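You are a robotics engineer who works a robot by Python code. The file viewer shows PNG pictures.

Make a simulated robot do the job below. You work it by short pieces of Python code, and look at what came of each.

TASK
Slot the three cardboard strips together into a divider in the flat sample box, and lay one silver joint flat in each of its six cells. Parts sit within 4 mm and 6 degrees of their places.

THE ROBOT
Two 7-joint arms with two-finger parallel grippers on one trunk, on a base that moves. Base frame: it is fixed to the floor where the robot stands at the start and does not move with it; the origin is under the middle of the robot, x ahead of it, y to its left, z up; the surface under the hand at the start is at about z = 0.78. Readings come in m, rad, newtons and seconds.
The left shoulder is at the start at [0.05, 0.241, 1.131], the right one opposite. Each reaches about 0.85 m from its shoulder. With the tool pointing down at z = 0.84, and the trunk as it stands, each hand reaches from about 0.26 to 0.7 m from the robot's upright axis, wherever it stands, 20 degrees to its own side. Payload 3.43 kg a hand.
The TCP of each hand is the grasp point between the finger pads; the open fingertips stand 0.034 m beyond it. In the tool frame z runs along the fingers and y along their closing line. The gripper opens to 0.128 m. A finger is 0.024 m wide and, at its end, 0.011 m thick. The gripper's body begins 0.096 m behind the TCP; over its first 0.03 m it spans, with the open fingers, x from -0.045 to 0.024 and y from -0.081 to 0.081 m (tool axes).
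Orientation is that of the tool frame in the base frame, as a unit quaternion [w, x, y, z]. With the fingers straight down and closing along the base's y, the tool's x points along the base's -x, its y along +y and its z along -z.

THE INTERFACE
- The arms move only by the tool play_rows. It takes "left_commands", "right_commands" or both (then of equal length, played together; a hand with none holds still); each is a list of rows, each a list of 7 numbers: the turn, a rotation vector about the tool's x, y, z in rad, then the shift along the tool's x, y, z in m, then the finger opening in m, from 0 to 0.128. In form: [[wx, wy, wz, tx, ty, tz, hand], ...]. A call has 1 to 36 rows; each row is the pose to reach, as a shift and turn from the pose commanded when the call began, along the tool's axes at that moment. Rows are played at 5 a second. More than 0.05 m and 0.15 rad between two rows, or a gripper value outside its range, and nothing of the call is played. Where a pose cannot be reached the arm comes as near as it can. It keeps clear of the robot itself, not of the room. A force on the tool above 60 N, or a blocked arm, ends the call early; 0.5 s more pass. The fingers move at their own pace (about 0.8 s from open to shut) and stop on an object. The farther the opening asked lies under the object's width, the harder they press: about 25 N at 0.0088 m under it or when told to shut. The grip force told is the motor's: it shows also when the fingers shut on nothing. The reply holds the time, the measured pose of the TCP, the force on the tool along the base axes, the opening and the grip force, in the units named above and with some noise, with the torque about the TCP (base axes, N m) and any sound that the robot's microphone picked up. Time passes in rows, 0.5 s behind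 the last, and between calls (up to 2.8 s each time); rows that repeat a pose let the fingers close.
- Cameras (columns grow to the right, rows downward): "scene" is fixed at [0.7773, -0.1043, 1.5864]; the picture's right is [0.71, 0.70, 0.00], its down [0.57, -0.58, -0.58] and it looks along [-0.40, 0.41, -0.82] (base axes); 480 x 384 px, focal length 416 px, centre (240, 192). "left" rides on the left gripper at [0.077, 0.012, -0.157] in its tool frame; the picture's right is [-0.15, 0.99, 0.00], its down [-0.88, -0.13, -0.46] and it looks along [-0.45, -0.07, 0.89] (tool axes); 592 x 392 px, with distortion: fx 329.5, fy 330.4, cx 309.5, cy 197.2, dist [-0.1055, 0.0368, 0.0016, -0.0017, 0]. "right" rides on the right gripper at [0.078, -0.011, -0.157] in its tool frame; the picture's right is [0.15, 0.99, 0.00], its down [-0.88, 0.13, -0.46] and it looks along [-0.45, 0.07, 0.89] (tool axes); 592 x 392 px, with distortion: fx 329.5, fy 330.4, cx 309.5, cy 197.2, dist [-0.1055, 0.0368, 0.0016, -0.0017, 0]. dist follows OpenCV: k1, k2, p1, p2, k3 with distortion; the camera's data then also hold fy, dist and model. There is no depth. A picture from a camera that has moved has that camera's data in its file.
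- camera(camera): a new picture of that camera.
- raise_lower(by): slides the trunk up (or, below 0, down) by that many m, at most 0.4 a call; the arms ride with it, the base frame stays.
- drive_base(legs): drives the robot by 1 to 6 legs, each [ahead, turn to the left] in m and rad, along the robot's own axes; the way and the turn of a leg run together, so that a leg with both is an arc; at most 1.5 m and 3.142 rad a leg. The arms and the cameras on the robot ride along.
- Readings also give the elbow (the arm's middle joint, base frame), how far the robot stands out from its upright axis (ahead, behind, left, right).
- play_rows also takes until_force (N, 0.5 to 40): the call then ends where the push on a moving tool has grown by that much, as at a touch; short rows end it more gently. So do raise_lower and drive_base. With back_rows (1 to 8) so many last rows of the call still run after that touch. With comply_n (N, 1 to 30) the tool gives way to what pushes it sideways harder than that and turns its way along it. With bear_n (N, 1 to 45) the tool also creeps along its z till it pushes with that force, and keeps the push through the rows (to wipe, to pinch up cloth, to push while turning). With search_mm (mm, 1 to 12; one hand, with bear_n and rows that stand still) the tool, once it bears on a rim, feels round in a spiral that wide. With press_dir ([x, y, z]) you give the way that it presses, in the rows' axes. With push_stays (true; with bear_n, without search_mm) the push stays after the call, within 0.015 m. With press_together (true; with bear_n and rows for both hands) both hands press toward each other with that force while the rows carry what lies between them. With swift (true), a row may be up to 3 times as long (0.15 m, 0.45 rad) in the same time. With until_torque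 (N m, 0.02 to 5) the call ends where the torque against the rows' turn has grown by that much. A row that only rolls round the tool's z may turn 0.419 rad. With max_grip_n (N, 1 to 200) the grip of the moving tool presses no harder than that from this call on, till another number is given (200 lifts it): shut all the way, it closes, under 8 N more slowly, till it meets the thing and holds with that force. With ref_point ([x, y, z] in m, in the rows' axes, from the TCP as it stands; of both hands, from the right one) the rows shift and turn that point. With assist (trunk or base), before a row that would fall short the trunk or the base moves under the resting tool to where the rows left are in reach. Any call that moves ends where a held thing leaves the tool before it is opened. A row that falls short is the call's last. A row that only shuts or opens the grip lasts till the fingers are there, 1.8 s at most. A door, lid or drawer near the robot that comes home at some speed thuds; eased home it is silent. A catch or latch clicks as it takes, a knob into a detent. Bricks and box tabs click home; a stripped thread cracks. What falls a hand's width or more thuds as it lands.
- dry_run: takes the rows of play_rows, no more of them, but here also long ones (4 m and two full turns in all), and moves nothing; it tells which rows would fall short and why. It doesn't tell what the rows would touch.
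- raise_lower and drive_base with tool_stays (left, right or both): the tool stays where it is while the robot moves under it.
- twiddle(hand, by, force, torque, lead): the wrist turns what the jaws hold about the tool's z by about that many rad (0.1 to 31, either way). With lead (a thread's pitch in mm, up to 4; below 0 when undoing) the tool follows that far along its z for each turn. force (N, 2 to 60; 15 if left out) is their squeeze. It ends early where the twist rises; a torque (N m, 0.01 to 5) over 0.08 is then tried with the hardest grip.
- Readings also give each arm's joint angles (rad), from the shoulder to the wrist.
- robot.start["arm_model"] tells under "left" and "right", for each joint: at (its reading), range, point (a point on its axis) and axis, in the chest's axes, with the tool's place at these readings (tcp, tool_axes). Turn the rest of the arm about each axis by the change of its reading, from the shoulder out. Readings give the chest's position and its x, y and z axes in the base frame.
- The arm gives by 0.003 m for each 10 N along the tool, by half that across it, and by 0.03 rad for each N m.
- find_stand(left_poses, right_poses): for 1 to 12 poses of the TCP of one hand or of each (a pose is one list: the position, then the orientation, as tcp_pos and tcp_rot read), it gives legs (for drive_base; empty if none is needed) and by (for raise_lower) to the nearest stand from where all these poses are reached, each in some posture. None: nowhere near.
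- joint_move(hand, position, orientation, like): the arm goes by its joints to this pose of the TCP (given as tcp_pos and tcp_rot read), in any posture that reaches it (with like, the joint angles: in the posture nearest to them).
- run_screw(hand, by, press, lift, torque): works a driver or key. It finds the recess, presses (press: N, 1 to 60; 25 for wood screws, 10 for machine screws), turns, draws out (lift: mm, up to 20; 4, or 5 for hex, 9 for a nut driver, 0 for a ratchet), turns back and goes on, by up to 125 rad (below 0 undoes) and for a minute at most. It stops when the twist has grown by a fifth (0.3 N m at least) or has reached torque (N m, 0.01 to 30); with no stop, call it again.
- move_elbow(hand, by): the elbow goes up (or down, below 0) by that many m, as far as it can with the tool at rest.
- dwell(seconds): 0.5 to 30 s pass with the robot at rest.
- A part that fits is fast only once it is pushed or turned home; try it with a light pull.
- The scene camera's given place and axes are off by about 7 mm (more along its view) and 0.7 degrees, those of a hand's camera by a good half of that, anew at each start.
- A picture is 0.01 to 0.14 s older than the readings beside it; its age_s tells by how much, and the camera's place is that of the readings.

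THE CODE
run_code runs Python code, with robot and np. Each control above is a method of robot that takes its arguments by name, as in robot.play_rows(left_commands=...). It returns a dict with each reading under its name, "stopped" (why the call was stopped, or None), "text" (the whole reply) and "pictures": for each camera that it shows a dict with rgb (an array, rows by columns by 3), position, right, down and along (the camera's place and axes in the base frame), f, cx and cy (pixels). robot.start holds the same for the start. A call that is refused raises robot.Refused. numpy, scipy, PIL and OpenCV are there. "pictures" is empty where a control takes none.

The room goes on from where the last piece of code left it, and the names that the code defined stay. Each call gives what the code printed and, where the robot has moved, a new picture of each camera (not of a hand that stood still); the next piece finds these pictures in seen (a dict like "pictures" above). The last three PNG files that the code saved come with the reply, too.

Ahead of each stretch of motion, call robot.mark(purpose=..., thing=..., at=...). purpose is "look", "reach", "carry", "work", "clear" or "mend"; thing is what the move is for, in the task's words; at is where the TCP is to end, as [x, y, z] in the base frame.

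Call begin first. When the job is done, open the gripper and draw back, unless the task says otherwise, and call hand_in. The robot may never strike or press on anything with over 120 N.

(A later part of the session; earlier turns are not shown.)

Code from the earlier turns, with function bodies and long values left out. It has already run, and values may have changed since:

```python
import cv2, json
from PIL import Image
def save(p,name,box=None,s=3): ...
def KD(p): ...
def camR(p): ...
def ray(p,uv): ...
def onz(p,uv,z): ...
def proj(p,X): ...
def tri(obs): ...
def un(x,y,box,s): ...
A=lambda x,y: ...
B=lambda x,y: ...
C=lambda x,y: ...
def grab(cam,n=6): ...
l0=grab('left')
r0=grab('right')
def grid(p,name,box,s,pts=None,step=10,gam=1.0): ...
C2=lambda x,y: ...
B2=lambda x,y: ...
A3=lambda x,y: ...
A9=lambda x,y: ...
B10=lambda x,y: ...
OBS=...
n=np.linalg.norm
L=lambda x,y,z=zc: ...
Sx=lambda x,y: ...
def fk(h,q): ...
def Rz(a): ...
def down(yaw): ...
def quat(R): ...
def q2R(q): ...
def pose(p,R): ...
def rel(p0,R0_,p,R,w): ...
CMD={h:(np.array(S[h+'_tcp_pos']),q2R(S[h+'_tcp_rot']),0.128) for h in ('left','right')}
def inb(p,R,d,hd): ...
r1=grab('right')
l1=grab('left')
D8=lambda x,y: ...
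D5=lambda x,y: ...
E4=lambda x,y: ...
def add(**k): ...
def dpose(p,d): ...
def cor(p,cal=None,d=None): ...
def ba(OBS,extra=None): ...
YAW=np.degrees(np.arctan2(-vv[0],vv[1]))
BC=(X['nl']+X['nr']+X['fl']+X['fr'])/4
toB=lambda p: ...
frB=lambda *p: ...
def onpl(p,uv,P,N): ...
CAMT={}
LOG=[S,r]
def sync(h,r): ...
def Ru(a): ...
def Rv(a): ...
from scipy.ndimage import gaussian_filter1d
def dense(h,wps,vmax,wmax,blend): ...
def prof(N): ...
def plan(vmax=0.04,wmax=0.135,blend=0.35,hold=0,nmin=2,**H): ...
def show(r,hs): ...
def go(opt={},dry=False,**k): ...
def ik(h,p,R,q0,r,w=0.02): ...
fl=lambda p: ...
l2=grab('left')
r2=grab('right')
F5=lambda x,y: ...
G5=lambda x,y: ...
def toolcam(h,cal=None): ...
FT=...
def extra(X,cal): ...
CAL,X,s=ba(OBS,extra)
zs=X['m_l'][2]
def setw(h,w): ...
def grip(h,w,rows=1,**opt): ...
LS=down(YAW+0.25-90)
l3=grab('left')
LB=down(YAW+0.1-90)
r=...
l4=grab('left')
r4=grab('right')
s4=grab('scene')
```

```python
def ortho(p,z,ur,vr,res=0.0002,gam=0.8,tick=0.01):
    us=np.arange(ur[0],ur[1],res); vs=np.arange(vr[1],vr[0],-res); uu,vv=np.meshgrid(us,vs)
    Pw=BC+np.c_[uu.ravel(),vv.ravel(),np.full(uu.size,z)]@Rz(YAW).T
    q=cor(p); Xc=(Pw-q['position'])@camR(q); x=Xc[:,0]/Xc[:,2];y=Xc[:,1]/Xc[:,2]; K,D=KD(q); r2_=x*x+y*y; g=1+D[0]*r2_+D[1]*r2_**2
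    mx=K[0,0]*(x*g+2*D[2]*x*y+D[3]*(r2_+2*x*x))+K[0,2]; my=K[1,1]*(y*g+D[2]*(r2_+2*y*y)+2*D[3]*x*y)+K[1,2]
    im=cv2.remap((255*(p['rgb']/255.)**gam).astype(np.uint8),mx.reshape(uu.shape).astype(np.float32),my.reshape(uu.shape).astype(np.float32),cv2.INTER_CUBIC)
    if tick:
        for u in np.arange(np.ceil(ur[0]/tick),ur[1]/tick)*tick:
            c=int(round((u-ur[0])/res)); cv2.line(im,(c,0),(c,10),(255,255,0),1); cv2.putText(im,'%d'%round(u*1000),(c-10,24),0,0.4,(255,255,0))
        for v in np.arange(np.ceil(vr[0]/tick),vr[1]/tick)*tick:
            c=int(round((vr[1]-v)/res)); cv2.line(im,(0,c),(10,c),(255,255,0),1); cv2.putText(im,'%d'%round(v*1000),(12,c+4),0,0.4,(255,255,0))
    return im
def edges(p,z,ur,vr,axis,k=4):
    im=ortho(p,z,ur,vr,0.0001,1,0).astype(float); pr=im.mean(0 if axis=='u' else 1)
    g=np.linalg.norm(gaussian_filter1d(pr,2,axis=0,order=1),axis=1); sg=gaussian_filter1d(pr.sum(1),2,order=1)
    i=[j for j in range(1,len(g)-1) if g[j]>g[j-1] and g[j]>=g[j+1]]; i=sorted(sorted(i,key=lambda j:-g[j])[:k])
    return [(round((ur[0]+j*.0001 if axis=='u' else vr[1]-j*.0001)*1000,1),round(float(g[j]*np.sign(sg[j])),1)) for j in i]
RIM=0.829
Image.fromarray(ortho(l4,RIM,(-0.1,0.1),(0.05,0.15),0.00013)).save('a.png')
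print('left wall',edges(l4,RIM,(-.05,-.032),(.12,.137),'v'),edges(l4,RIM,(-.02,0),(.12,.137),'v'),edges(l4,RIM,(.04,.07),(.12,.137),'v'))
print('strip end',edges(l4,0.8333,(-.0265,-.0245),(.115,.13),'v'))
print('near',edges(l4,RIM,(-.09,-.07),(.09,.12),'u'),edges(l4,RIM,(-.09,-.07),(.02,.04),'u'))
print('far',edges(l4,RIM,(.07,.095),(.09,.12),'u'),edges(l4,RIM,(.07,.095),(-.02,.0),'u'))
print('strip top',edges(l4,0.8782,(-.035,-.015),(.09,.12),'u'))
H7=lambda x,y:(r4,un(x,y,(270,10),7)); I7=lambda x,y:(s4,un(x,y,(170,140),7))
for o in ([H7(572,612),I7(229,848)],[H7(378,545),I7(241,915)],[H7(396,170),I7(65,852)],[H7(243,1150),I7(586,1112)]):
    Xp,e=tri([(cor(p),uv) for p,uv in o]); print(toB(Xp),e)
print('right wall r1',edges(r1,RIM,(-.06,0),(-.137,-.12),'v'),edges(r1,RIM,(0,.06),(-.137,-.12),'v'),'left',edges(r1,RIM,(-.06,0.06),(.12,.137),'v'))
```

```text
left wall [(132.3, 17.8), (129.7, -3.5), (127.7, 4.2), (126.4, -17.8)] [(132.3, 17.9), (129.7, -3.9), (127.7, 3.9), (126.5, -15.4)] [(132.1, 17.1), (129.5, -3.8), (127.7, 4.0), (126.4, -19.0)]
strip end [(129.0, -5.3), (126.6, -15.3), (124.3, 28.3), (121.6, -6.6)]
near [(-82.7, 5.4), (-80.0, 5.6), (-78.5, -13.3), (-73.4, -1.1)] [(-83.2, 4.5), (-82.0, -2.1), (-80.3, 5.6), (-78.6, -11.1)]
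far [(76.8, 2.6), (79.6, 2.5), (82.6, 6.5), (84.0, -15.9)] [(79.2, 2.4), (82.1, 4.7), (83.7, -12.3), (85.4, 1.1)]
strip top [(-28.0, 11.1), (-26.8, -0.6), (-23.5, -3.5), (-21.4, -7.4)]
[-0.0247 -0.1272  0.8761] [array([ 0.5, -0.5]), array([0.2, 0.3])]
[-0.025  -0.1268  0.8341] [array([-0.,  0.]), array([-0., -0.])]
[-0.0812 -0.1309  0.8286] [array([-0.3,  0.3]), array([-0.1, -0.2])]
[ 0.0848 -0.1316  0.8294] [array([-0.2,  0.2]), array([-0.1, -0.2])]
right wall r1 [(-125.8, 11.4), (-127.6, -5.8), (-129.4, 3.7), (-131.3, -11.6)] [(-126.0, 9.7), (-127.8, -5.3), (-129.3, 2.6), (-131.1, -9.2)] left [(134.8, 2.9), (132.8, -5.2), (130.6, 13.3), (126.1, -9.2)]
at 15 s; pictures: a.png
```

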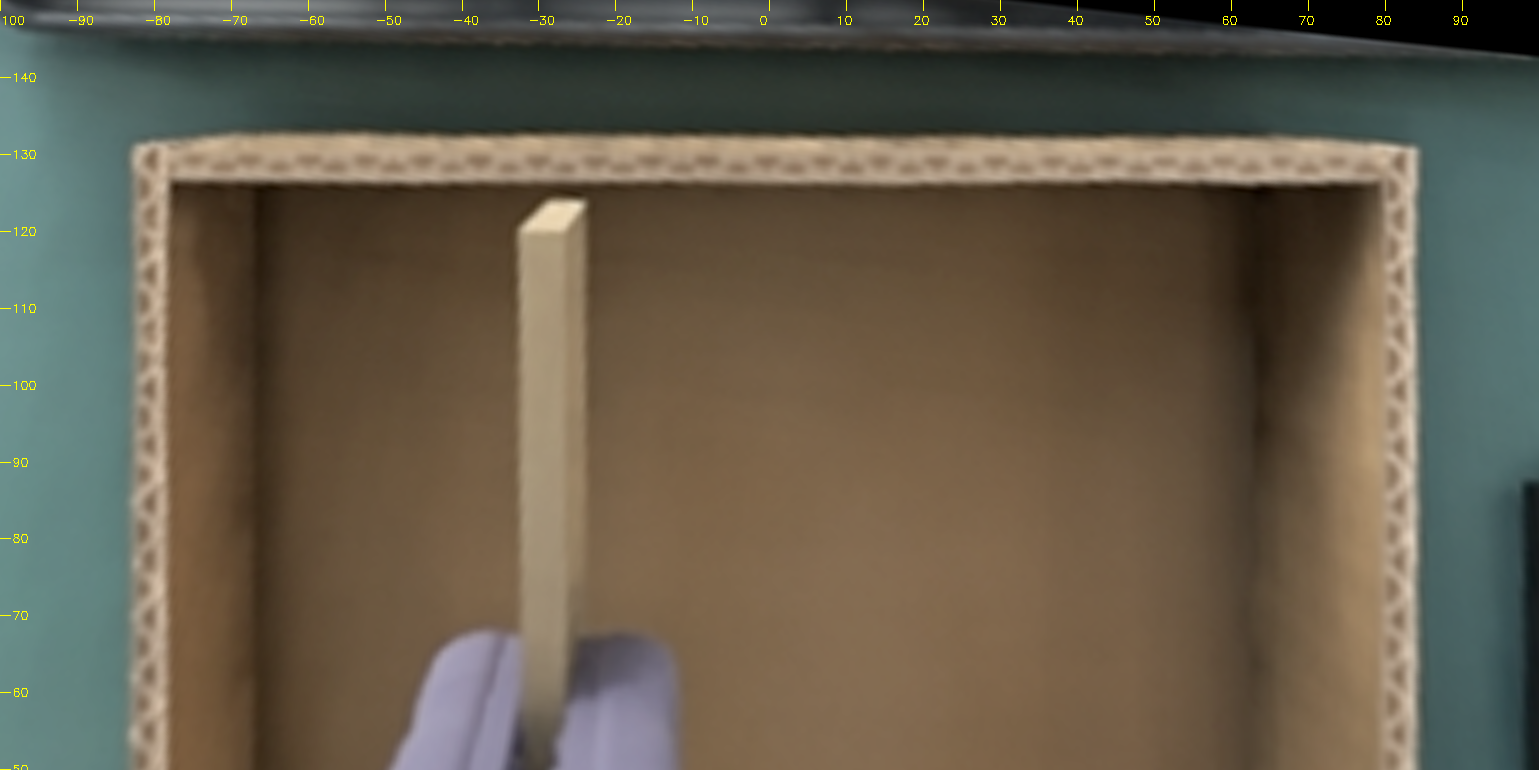

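```python
def rows(h,ps,**opt):
    rr=[rel(*CMD[h][:2],*x) for x in ps]
    r=robot.play_rows(**{h+'_commands':rr},**opt); LOG.append(r); CMD[h]=(np.array(ps[-1][0]),ps[-1][1],ps[-1][2]); show(r,[h])
    if r['stopped']: sync(h,r)
    return r
zz=[.8895,.888,.886,.884,.881,.876,.871,.866,.861,.856,.851,.847,.844,.842,.841,.840,.839,.838,.837,.836]
r=rows('left',[(frB(-0.0266,0.0656,z),LB,0) for z in zz],until_force=2.5)
l5=grab('left'); r5=grab('right'); s5=grab('scene')
Image.fromarray(ortho(l5,RIM,(-0.1,0.1),(0.05,0.15),0.00013)).save('a.png')
grid(r5,'b.png',(270,10,470,190),7,gam=0.8)
grid(s5,'c.png',(170,140,320,315),7,gam=0.8)
```

```text
t 19.1 stopped stopped in row 19 (left hand): the force on the tool changed by as much as was asked; the commanded pose now lies on the row's line, as far along as the tool got ["left joints allow a turn about the tool's z of: [2.793, -3.142]", "stopped in row 19 (left hand): the force on the tool changed by as much as was asked; the commanded pose now lies on the row's line, as far along as the tool got"]
left B [-0.0276  0.065   0.8403] cmd [-0.0266  0.0656  0.836 ] rot err(B,deg) [0.   0.   0.16] F [-0.2 -0.6  0.6] M [-0.03  0.01 -0.03] w 0.0032 25.2 q [1.328, 0.881, -1.513, 2.236, 1.372, -1.564, -0.175] chest [0.147, 0.018, 1.1327]
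at 19 s; pictures: scene, left, a.png, b.png, c.png
```

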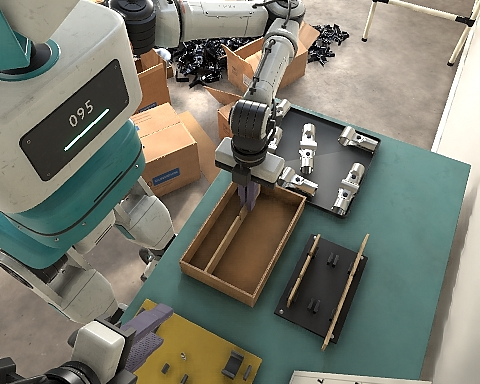

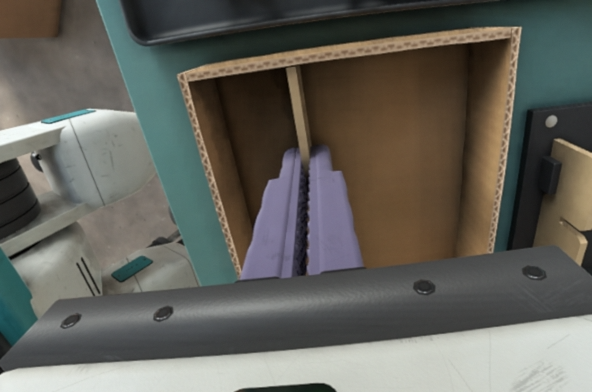

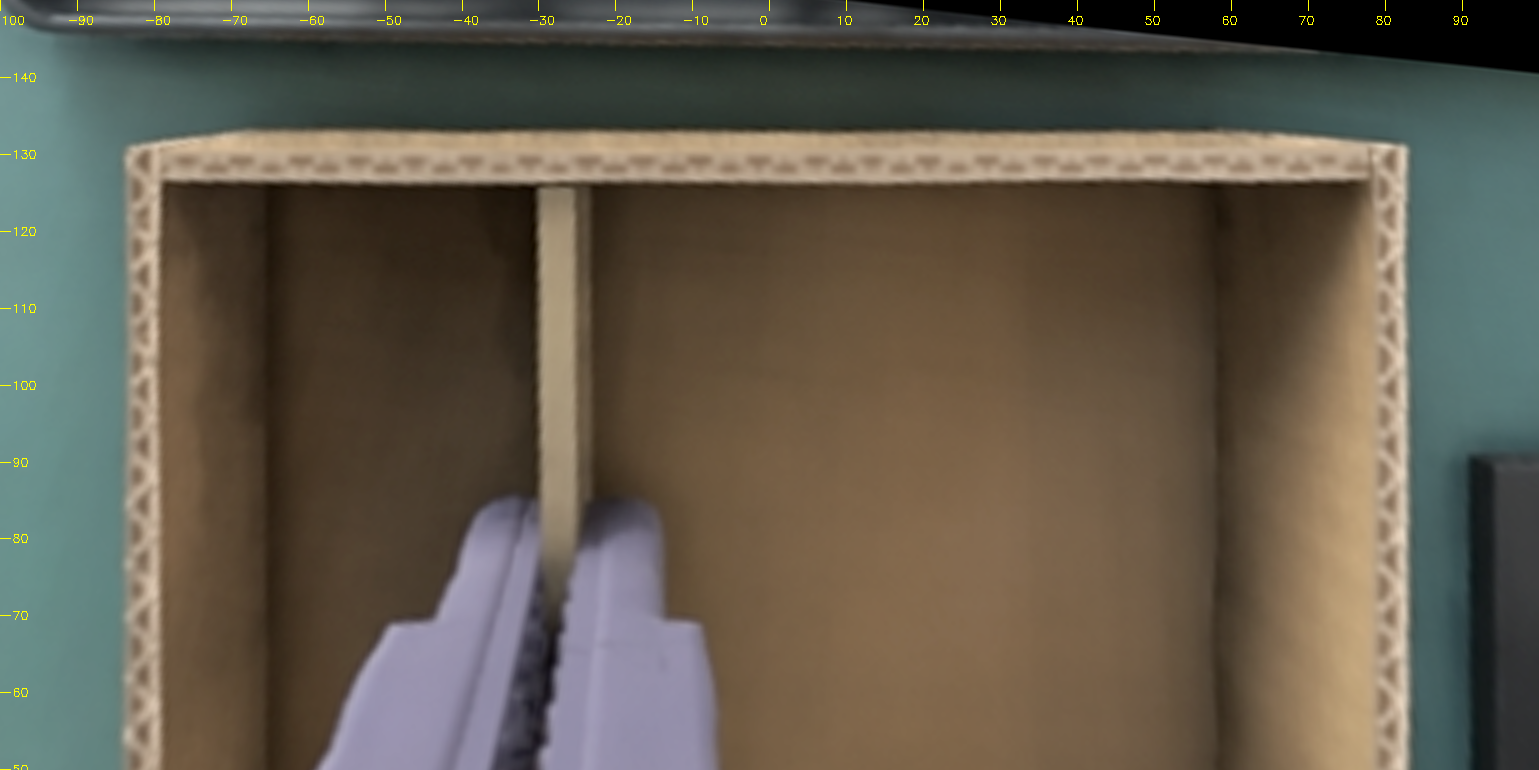

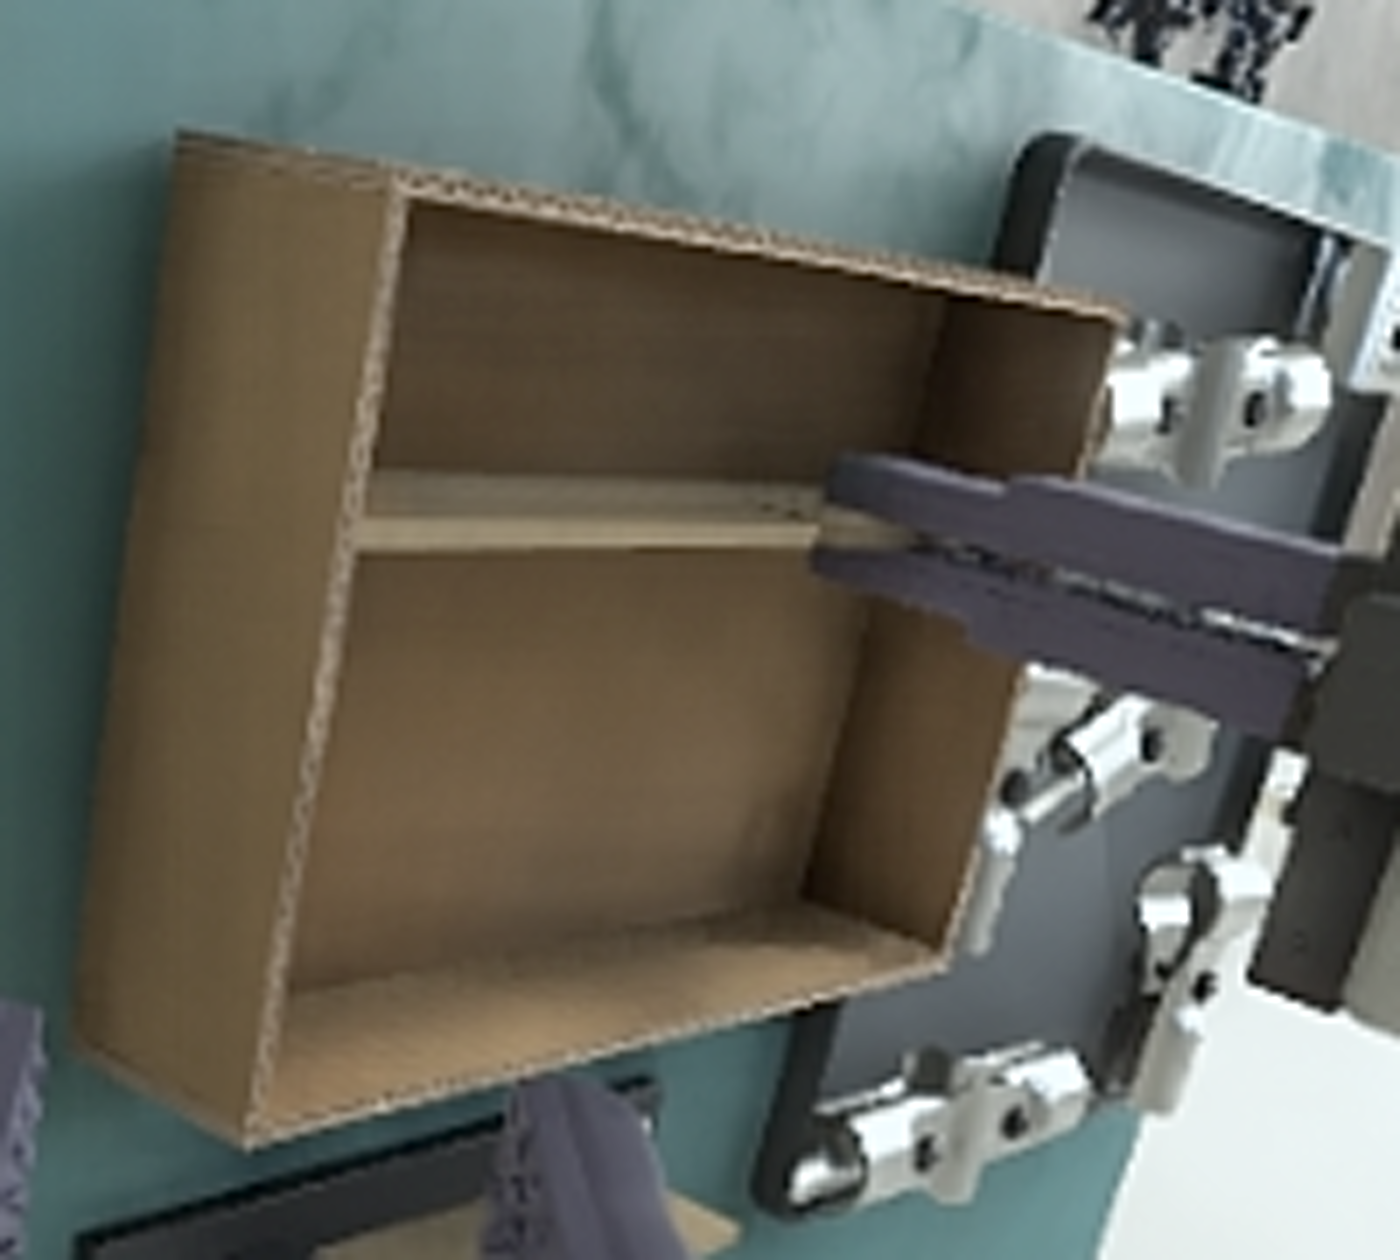

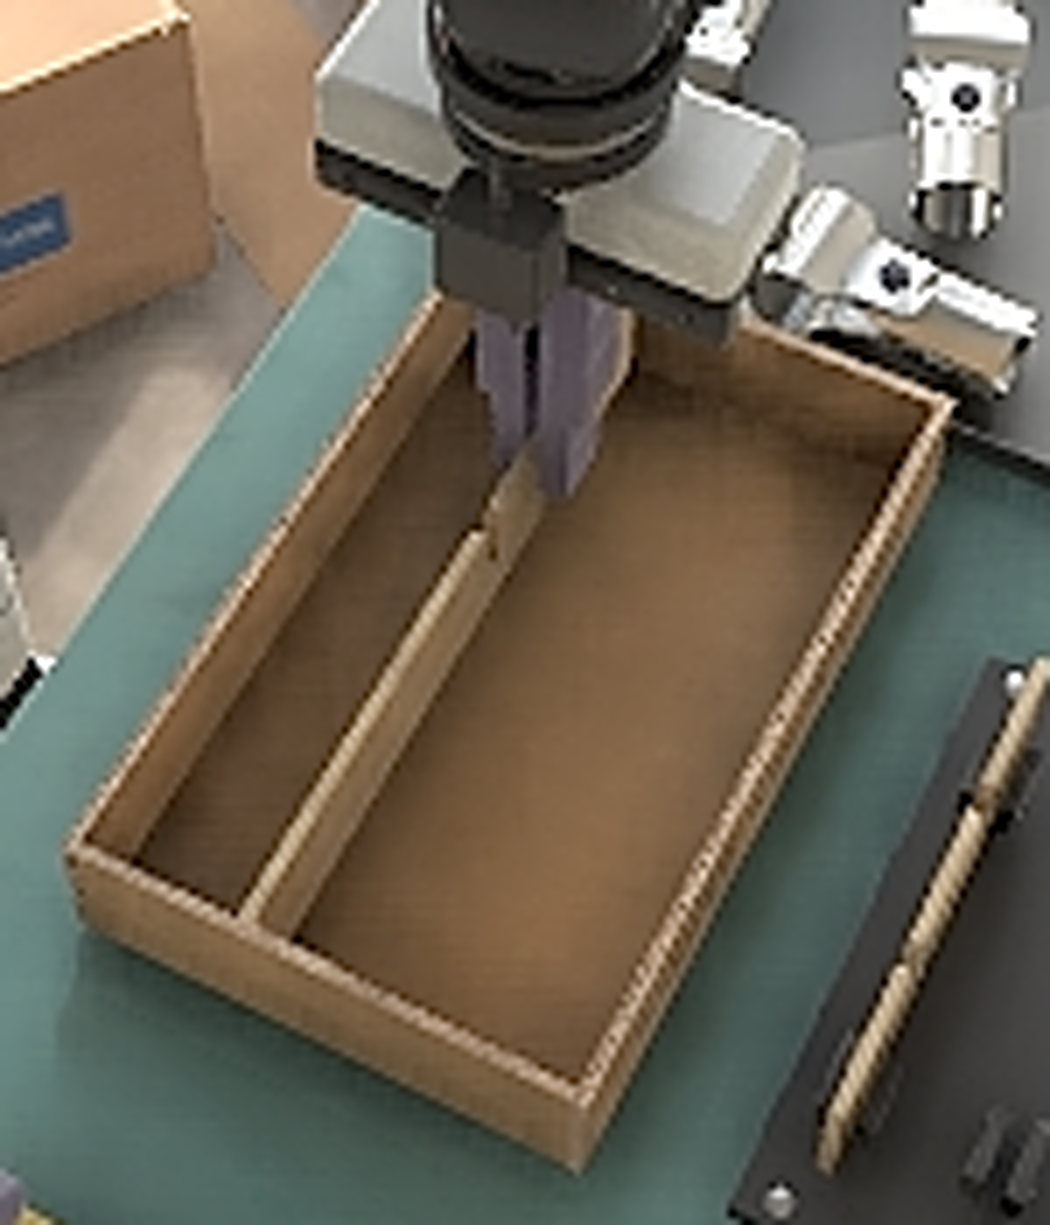

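```python
CMD['left']=(frB(-0.0266,0.0656,0.840),LB,0)
robot.mark(purpose='clear',thing='first long cardboard strip',at=fl(frB(-0.0266,0.0656,0.895)))
p=CMD['left'][0]
r=rows('left',[(p,LB,0.008),(p,LB,0.024)])
l6=grab('left')
print(edges(l6,0.828,(-.04,-.015),(.09,.12),'u'),edges(l6,0.828,(-.035,-.02),(.04,.06),'u'))
```

```text
t 20.5 stopped None ['left_mean force: [0.2, 0.0, 0.07]', 'right_mean force: [0.02, 0.08, -0.09]', "left joints allow a turn about the tool's z of: [2.793, -3.142]"]
left B [-0.0281  0.0647  0.8402] cmd [-0.0266  0.0656  0.84  ] rot err(B,deg) [0.   0.   0.16] F [-1.3 -0.8  0.4] M [-0.01 -0.02  0.04] w 0.0238 0.1 q [1.328, 0.881, -1.515, 2.238, 1.37, -1.564, -0.173] chest [0.1471, 0.0181, 1.1328]
[(-31.5, -1.0), (-30.3, 18.6), (-25.5, -13.3), (-23.6, -4.9)] [(-31.3, -1.0), (-29.9, 11.3), (-25.3, -6.0), (-23.3, -5.3)]
at 21 s; pictures: scene, left
```

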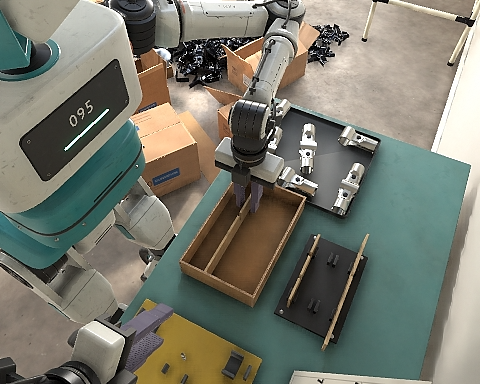

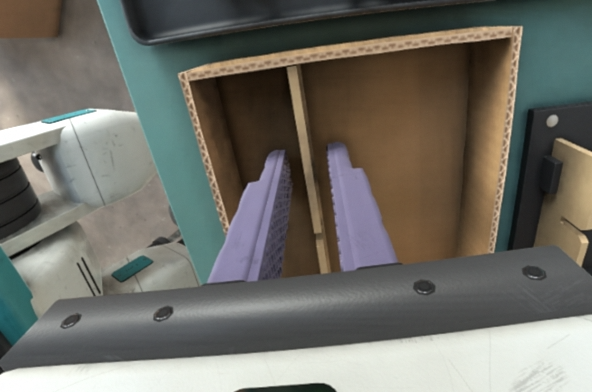

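```python
def pathB(h,**k):
    rr=plan(**k)[h+'_commands']; return np.array([toB(CMD[h][0]+CMD[h][1]@np.array(x[3:6])) for x in rr])
k=dict(left=[(frB(-0.0266,0.0656,0.915),LB,0.024),(frB(0.2335,0.042,0.915),LS,0.024),(frB(0.2335,0.042,0.843),LS,0.024)],vmax=0.025,blend=0.5)
P=pathB('left',**k); print(P)
assert all(min(abs(p[0]+0.0266),abs(p[0]-0.2335))<0.001 for p in P if p[2]<0.88)
robot.mark(purpose='reach',thing='second long cardboard strip',at=fl(frB(0.2335,0.042,0.843)))
r=go(**k)
l7=grab('left')
print(edges(l7,0.8316,(.22,.245),(.07,.10),'u'),edges(l7,0.8316,(.225,.245),(.015,.04),'u'),edges(l7,0.8316,(.233,.236),(.09,.11),'v'))
```

```text
[[-0.0266  0.0656  0.846 ]
 [-0.0266  0.0656  0.864 ]
 [-0.0265  0.0656  0.888 ]
 [-0.023   0.0653  0.9084]
 [-0.0054  0.0637  0.9148]
 [ 0.0183  0.0615  0.915 ]
 [ 0.0422  0.0594  0.915 ]
 [ 0.0661  0.0572  0.915 ]
 [ 0.09    0.055   0.915 ]
 [ 0.1139  0.0529  0.915 ]
 [ 0.1378  0.0507  0.915 ]
 [ 0.1617  0.0485  0.915 ]
 [ 0.1856  0.0463  0.915 ]
 [ 0.2094  0.0442  0.9149]
 [ 0.2285  0.0425  0.91  ]
 [ 0.2334  0.042   0.8909]
 [ 0.2335  0.042   0.867 ]
 [ 0.2335  0.042   0.849 ]
 [ 0.2335  0.042   0.843 ]]
t 24.8 stopped None ["left joints allow a turn about the tool's z of: [2.094, -3.84]"]
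left B [0.2328 0.0418 0.8445] cmd [0.2335 0.042  0.843 ] rot err(B,deg) [ 0.    0.   -0.15] F [0. 0. 1.] M [-0.   -0.01  0.01] w 0.0238 0.2 q [1.431, 0.333, -1.47, 0.956, 1.433, -1.541, -0.908] chest [0.1457, 0.0169, 1.133]
[(232.4, -1.2), (233.6, 15.3), (238.2, -7.1), (240.1, -9.4)] [(232.5, -0.8), (233.9, 10.1), (238.5, -3.9), (240.5, -9.1)] [(106.2, -0.6), (103.9, 7.2), (102.7, -7.0), (101.5, 0.5)]
at 25 s; pictures: scene, left
```

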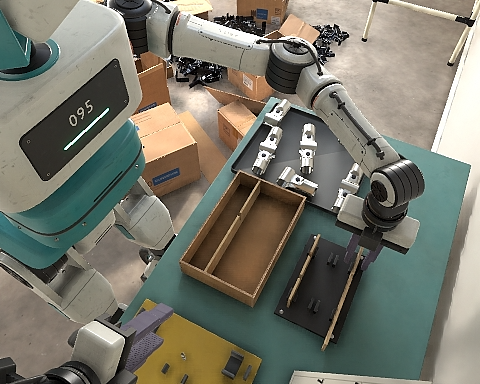

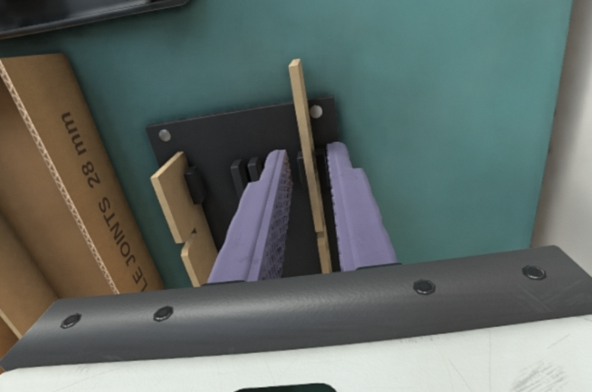

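```python
def tcp_of(p):
    t,Rm=CAMT[p['cam']]; R=camR(p)@Rm.T; return p['position']-R@t,R
print(toB(tcp_of(l7)[0]),toB(tcp_of(l6)[0]))
du=float(np.clip(0.2360-toB(tcp_of(l7)[0])[0],0,0.0025)); print(du)
p=frB(0.2335+du,0.042,0.843)
r=rows('left',[(p,LS,0.016),(p,LS,0.0)])
assert 0.002<r['left_grip_width']<0.005
robot.mark(purpose='carry',thing='second long cardboard strip',at=fl(frB(0.0277,0.065,0.840)))
r=go(left=[(frB(0.2335+du,0.042,0.915),LS,0),(frB(0.0277,0.065,0.915),LB,0),(frB(0.0277,0.065,0.891),LB,0)],vmax=0.028,blend=0.5)
l8=grab('left'); r8=grab('right'); s8=grab('scene')
Image.fromarray(ortho(l8,RIM,(-0.1,0.1),(0.0,0.15),0.00013)).save('a.png')
print('left wall',edges(l8,RIM,(0,.02),(.12,.137),'v'))
print('strip end',edges(l8,0.834,(.0265,.0285),(.115,.13),'v'))
print('near',edges(l8,RIM,(-.09,-.07),(.09,.12),'u'),'far',edges(l8,RIM,(.07,.095),(.09,.12),'u'))
print('strip1',edges(l8,0.828,(-.04,-.01),(.09,.12),'u'))
print('strip top',edges(l8,0.879,(.015,.04),(.09,.12),'u'),toB(tcp_of(l8)[0]))
grid(r8,'b.png',(270,10,470,190),7,gam=0.8)
grid(s8,'c.png',(170,140,320,315),7,gam=0.8)
```

```text
[0.2348 0.0422 0.8435] [-0.0282  0.0653  0.8391]
0.0012189961431675334
t 25.5 stopped None ["left joints allow a turn about the tool's z of: [2.094, -3.84]"]
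left B [0.2357 0.0413 0.8434] cmd [0.2347 0.042  0.843 ] rot err(B,deg) [0.   0.   0.01] F [ 0.7  0.4 -0.4] M [0.01 0.01 0.05] w 0.0034 25.3 q [1.431, 0.332, -1.47, 0.951, 1.431, -1.539, -0.909] chest [0.1457, 0.0169, 1.133]
t 28.4 stopped None ["left joints allow a turn about the tool's z of: [2.618, -3.316]"]
left B [0.0258 0.0657 0.894 ] cmd [0.0277 0.065  0.891 ] rot err(B,deg) [-0.57  0.    0.49] F [0.7 1.2 2.8] M [-0.43 -0.08  0.17] w 0.0034 24.7 q [1.436, 0.838, -1.426, 2.065, 1.517, -1.641, -0.302] chest [0.1455, 0.0169, 1.1326]
left wall [(132.5, 7.7), (128.1, -2.2), (125.0, -5.7), (122.4, 1.4)]
strip end [(129.6, 13.3), (125.8, -6.5), (124.4, 4.9), (122.8, -11.9)]
near [(-86.6, -0.5), (-84.2, -0.9), (-79.3, 0.7), (-74.8, 0.1)] far [(75.4, 0.3), (80.7, 0.2), (82.3, 0.3), (84.5, 0.2)]
strip1 [(-38.9, 1.0), (-37.1, 1.7), (-16.6, -0.1), (-11.2, -0.1)]
strip top [(20.9, -0.5), (22.2, 9.1), (26.7, -2.6), (29.0, -9.2)] [0.0251 0.0655 0.8925]
at 28 s; pictures: scene, left, a.png, b.png, c.png
```

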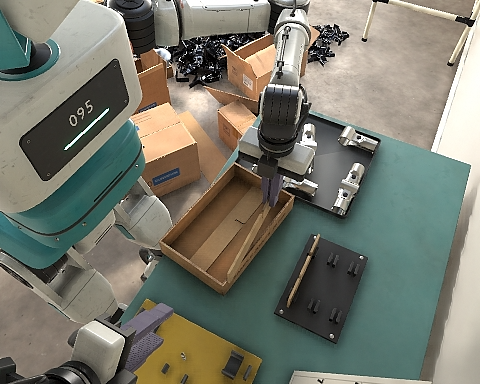

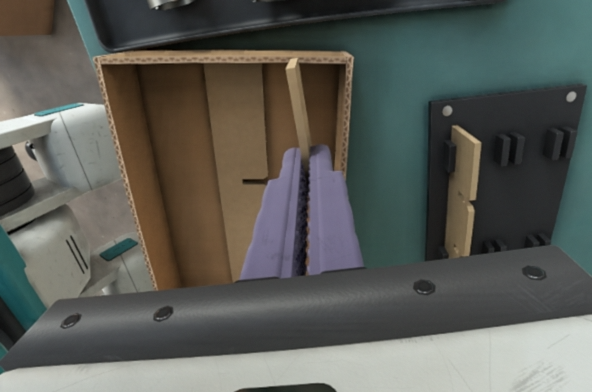

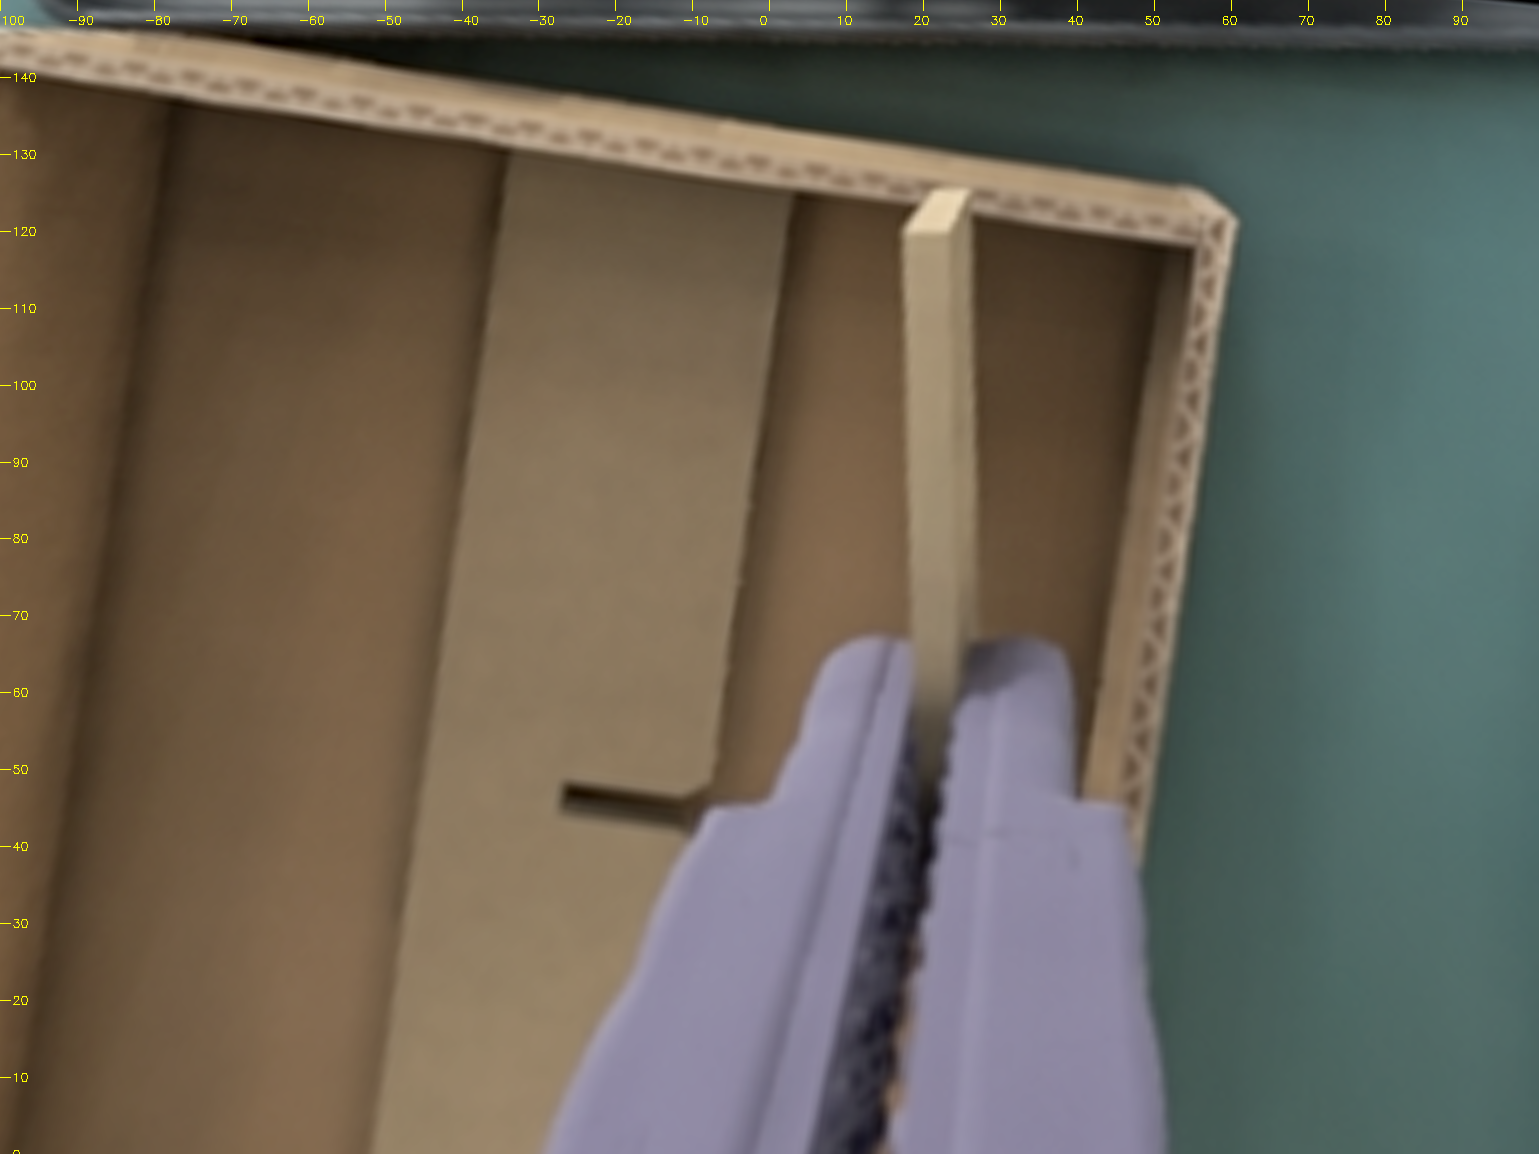

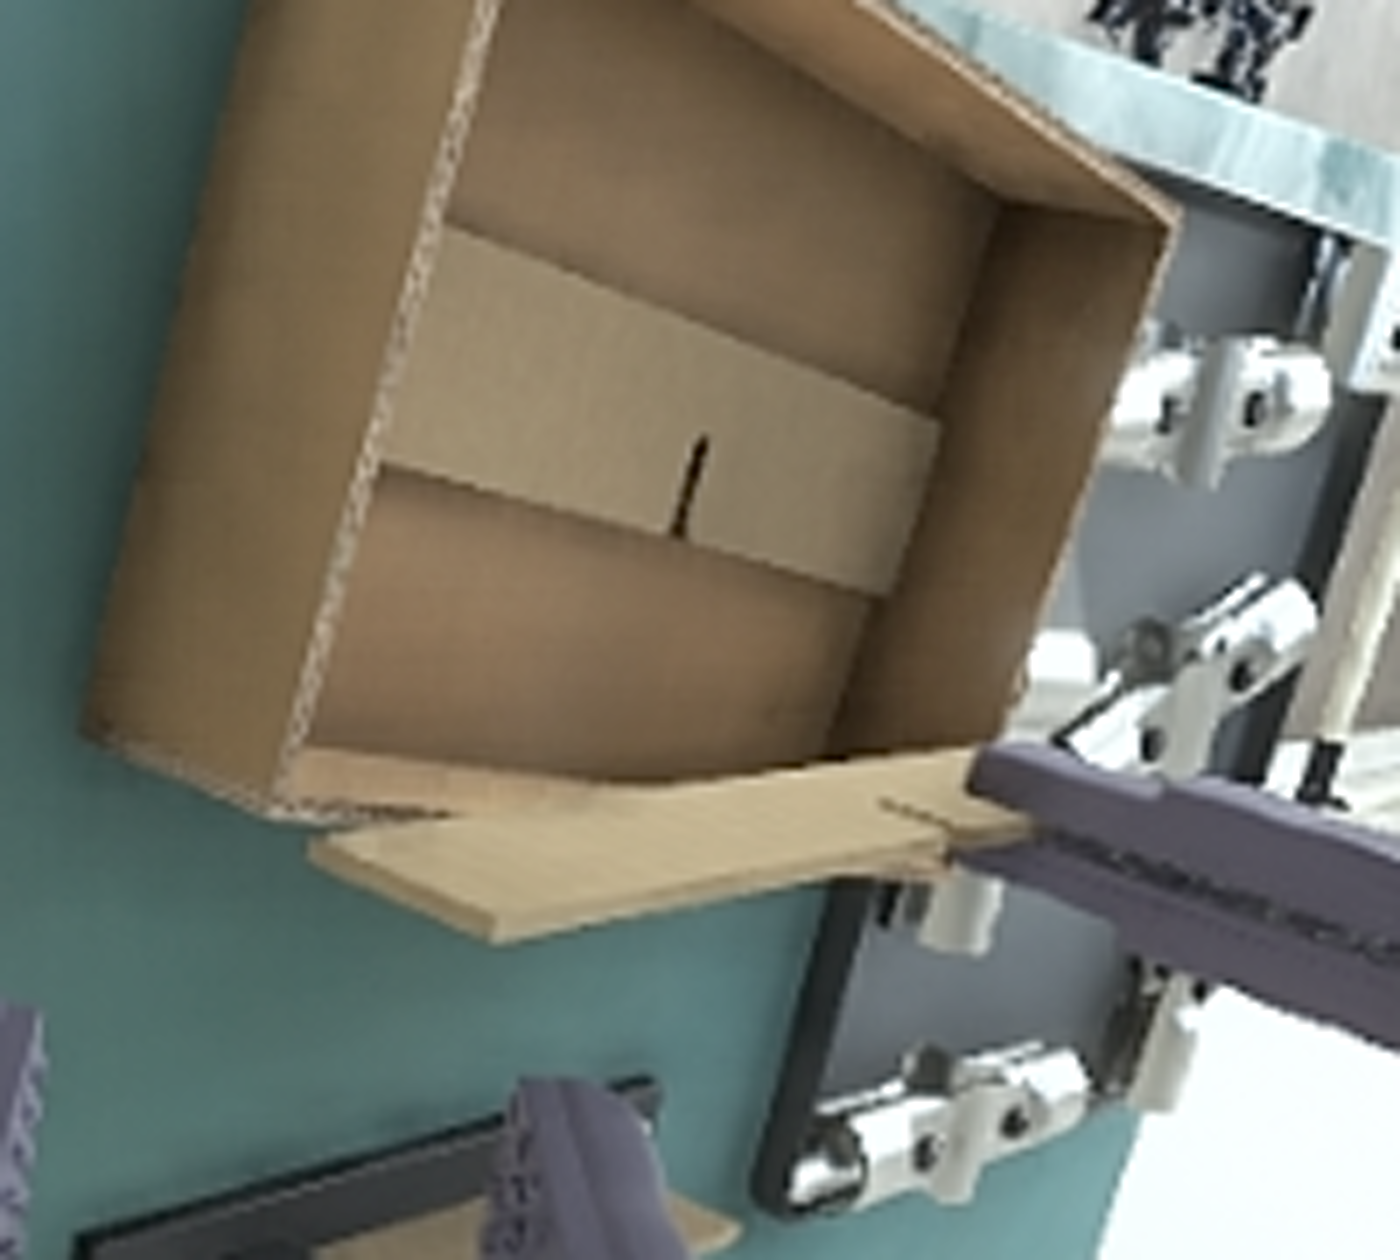

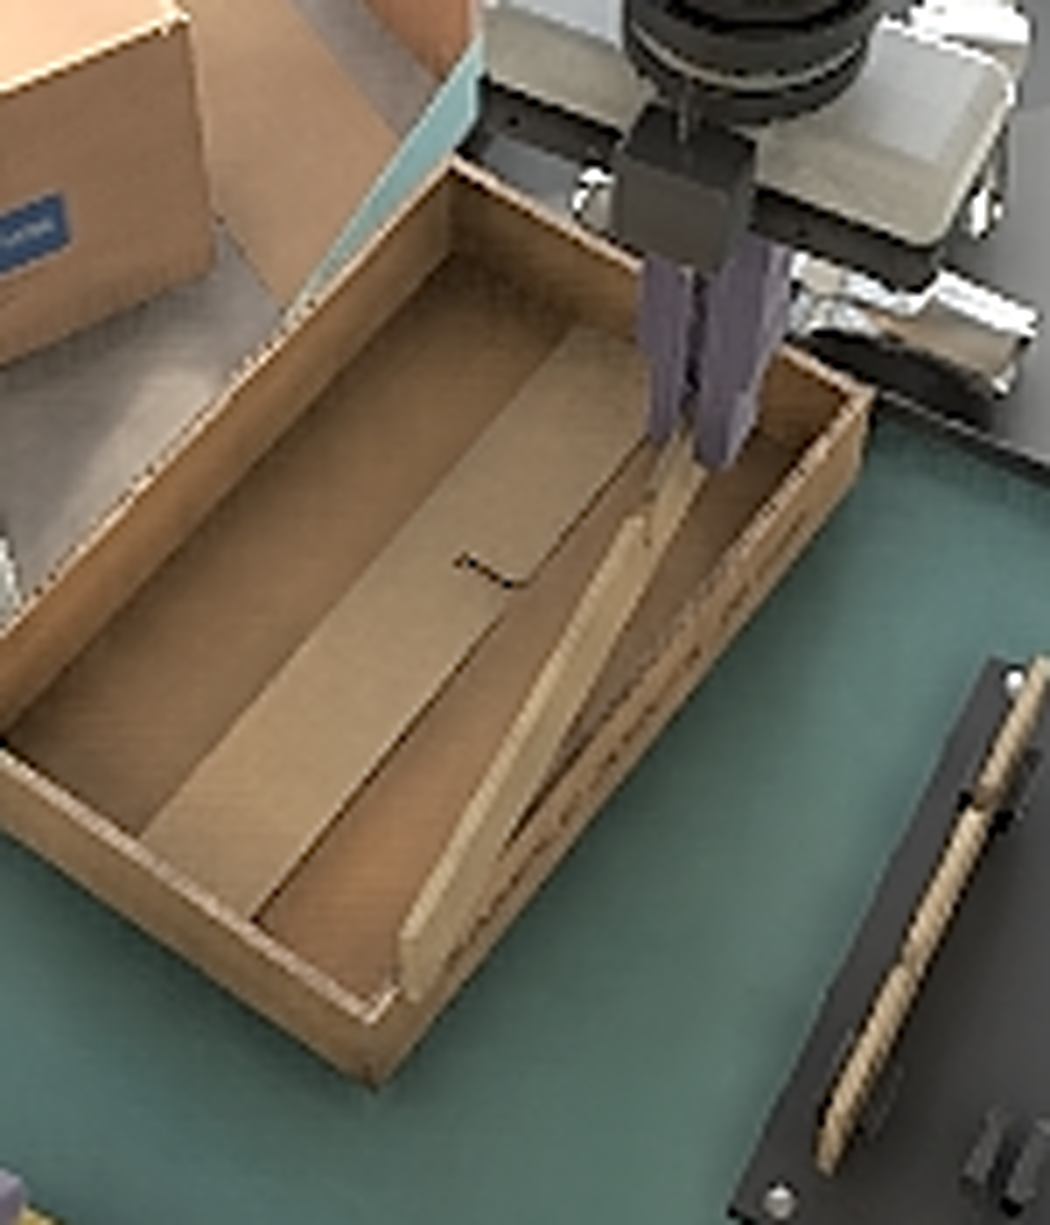

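```python
H7=lambda x,y:(r8,un(x,y,(270,10),7)); I7=lambda x,y:(s8,un(x,y,(170,140),7))
for nm,o in dict(strip_top=[H7(495,928),I7(405,935)],strip_bot=[H7(310,853),I7(412,997)],fr=[H7(270,818),I7(372,1025)],fr_bot=[H7(80,735),I7(375,1088)],nl=[H7(1182,210),I7(455,153),(l8,(95,57))],fl=[I7(872,392),(l8,(353,55))]).items():
    Xp,e=tri([(cor(p),uv) for p,uv in o]); print(nm,toB(Xp),e)
print(proj(cor(l8),X['screw2']))
for x in LOG[-2:]: print(x['text']);print()
grid(s8,'a.png',(0,0,480,384),3,gam=0.8)
grid(r8,'b.png',(0,0,592,392),3,gam=0.8)
grid(l8,'c.png',(0,0,592,392),3,gam=0.8)
```

```text
strip_top [ 0.0278 -0.1261  0.8725] [array([ 0.3, -0.3]), array([0.1, 0.2])]
strip_bot [ 0.0285 -0.1252  0.8295] [array([ 0.5, -0.4]), array([0.1, 0.4])]
fr [ 0.0219 -0.1366  0.8288] [array([ 0.1, -0.1]), array([0. , 0.1])]
fr_bot [ 0.0209 -0.1361  0.7789] [array([ 0.4, -0.3]), array([0.1, 0.3])]
nl [-0.1037  0.1468  0.8277] [array([-0.2,  0.9]), array([-0.7,  0.1]), array([-0.7, -1.3])]
fl [0.0605 0.1223 0.8278] [array([0.1, 0. ]), array([-0.3,  0.2])]
[[447.1745 111.0614]]
time_s: 25.5
left_tcp_pos: [0.6904, 0.3286, 0.8434]
left_tcp_rot: [0.0, 0.595, 0.804, 0.0]
left_wrist_force: [0.5, 0.6, -0.4]
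left_moment: [0.01, 0.01, 0.05]
left_grip_width: 0.0034
left_finger_force: 25.3
left_joint angles: [1.431, 0.332, -1.47, 0.951, 1.431, -1.539, -0.909]
left_elbow: [0.4069, 0.4141, 1.0938]
right_tcp_pos: [0.5642, -0.068, 0.9915]
right_tcp_rot: [-0.053, -0.133, 0.915, 0.378]
right_wrist_force: [-0.5, 0.3, 0.3]
right_moment: [0.01, 0.03, -0.01]
right_grip_width: 0.0401
right_finger_force: 0.0
right_joint angles: [1.136, 1.264, -0.983, 2.025, -1.004, 1.278, -2.489]
right_elbow: [0.4305, -0.4579, 1.0966]
left joints allow a turn about the tool's z of: [2.094, -3.84]
trunk travel left (down, up): [-0.303, 0.098]
robot x, y, heading: [0.1451, 0.0162, 0.249]
stands out: [0.669, 0.28, 0.388, 0.6]
chest position: [0.1457, 0.0169, 1.133]
chest axes: [[0.9688, 0.2478, 0.0], [-0.2478, 0.9688, 0.0], [0.0, 0.0, 1.0]]

time_s: 28.4
left_tcp_pos: [0.4824, 0.2915, 0.894]
left_tcp_rot: [0.004, 0.593, 0.806, -0.003]
left_wrist_force: [0.3, 1.3, 2.8]
left_moment: [-0.39, -0.2, 0.17]
left_grip_width: 0.0034
left_finger_force: 24.7
left_joint angles: [1.436, 0.838, -1.426, 2.065, 1.517, -1.641, -0.302]
left_elbow: [0.2952, 0.5283, 1.104]
right_tcp_pos: [0.5641, -0.0679, 0.9916]
right_tcp_rot: [-0.053, -0.133, 0.915, 0.378]
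right_wrist_force: [-0.3, -0.1, -0.1]
right_moment: [0.0, -0.01, -0.01]
right_grip_width: 0.0401
right_finger_force: 0.0
right_joint angles: [1.129, 1.262, -0.974, 2.025, -1.005, 1.281, -2.487]
right_elbow: [0.4277, -0.4584, 1.0948]
left joints allow a turn about the tool's z of: [2.618, -3.316]
trunk travel left (down, up): [-0.303, 0.098]
robot x, y, heading: [0.1451, 0.0162, 0.249]
stands out: [0.459, 0.28, 0.521, 0.6]
chest position: [0.1455, 0.0169, 1.1326]
chest axes: [[0.9688, 0.2478, 0.0002], [-0.2478, 0.9688, -0.0001], [-0.0002, 0.0001, 1.0]]
at 28 s; pictures: a.png, b.png, c.png
```

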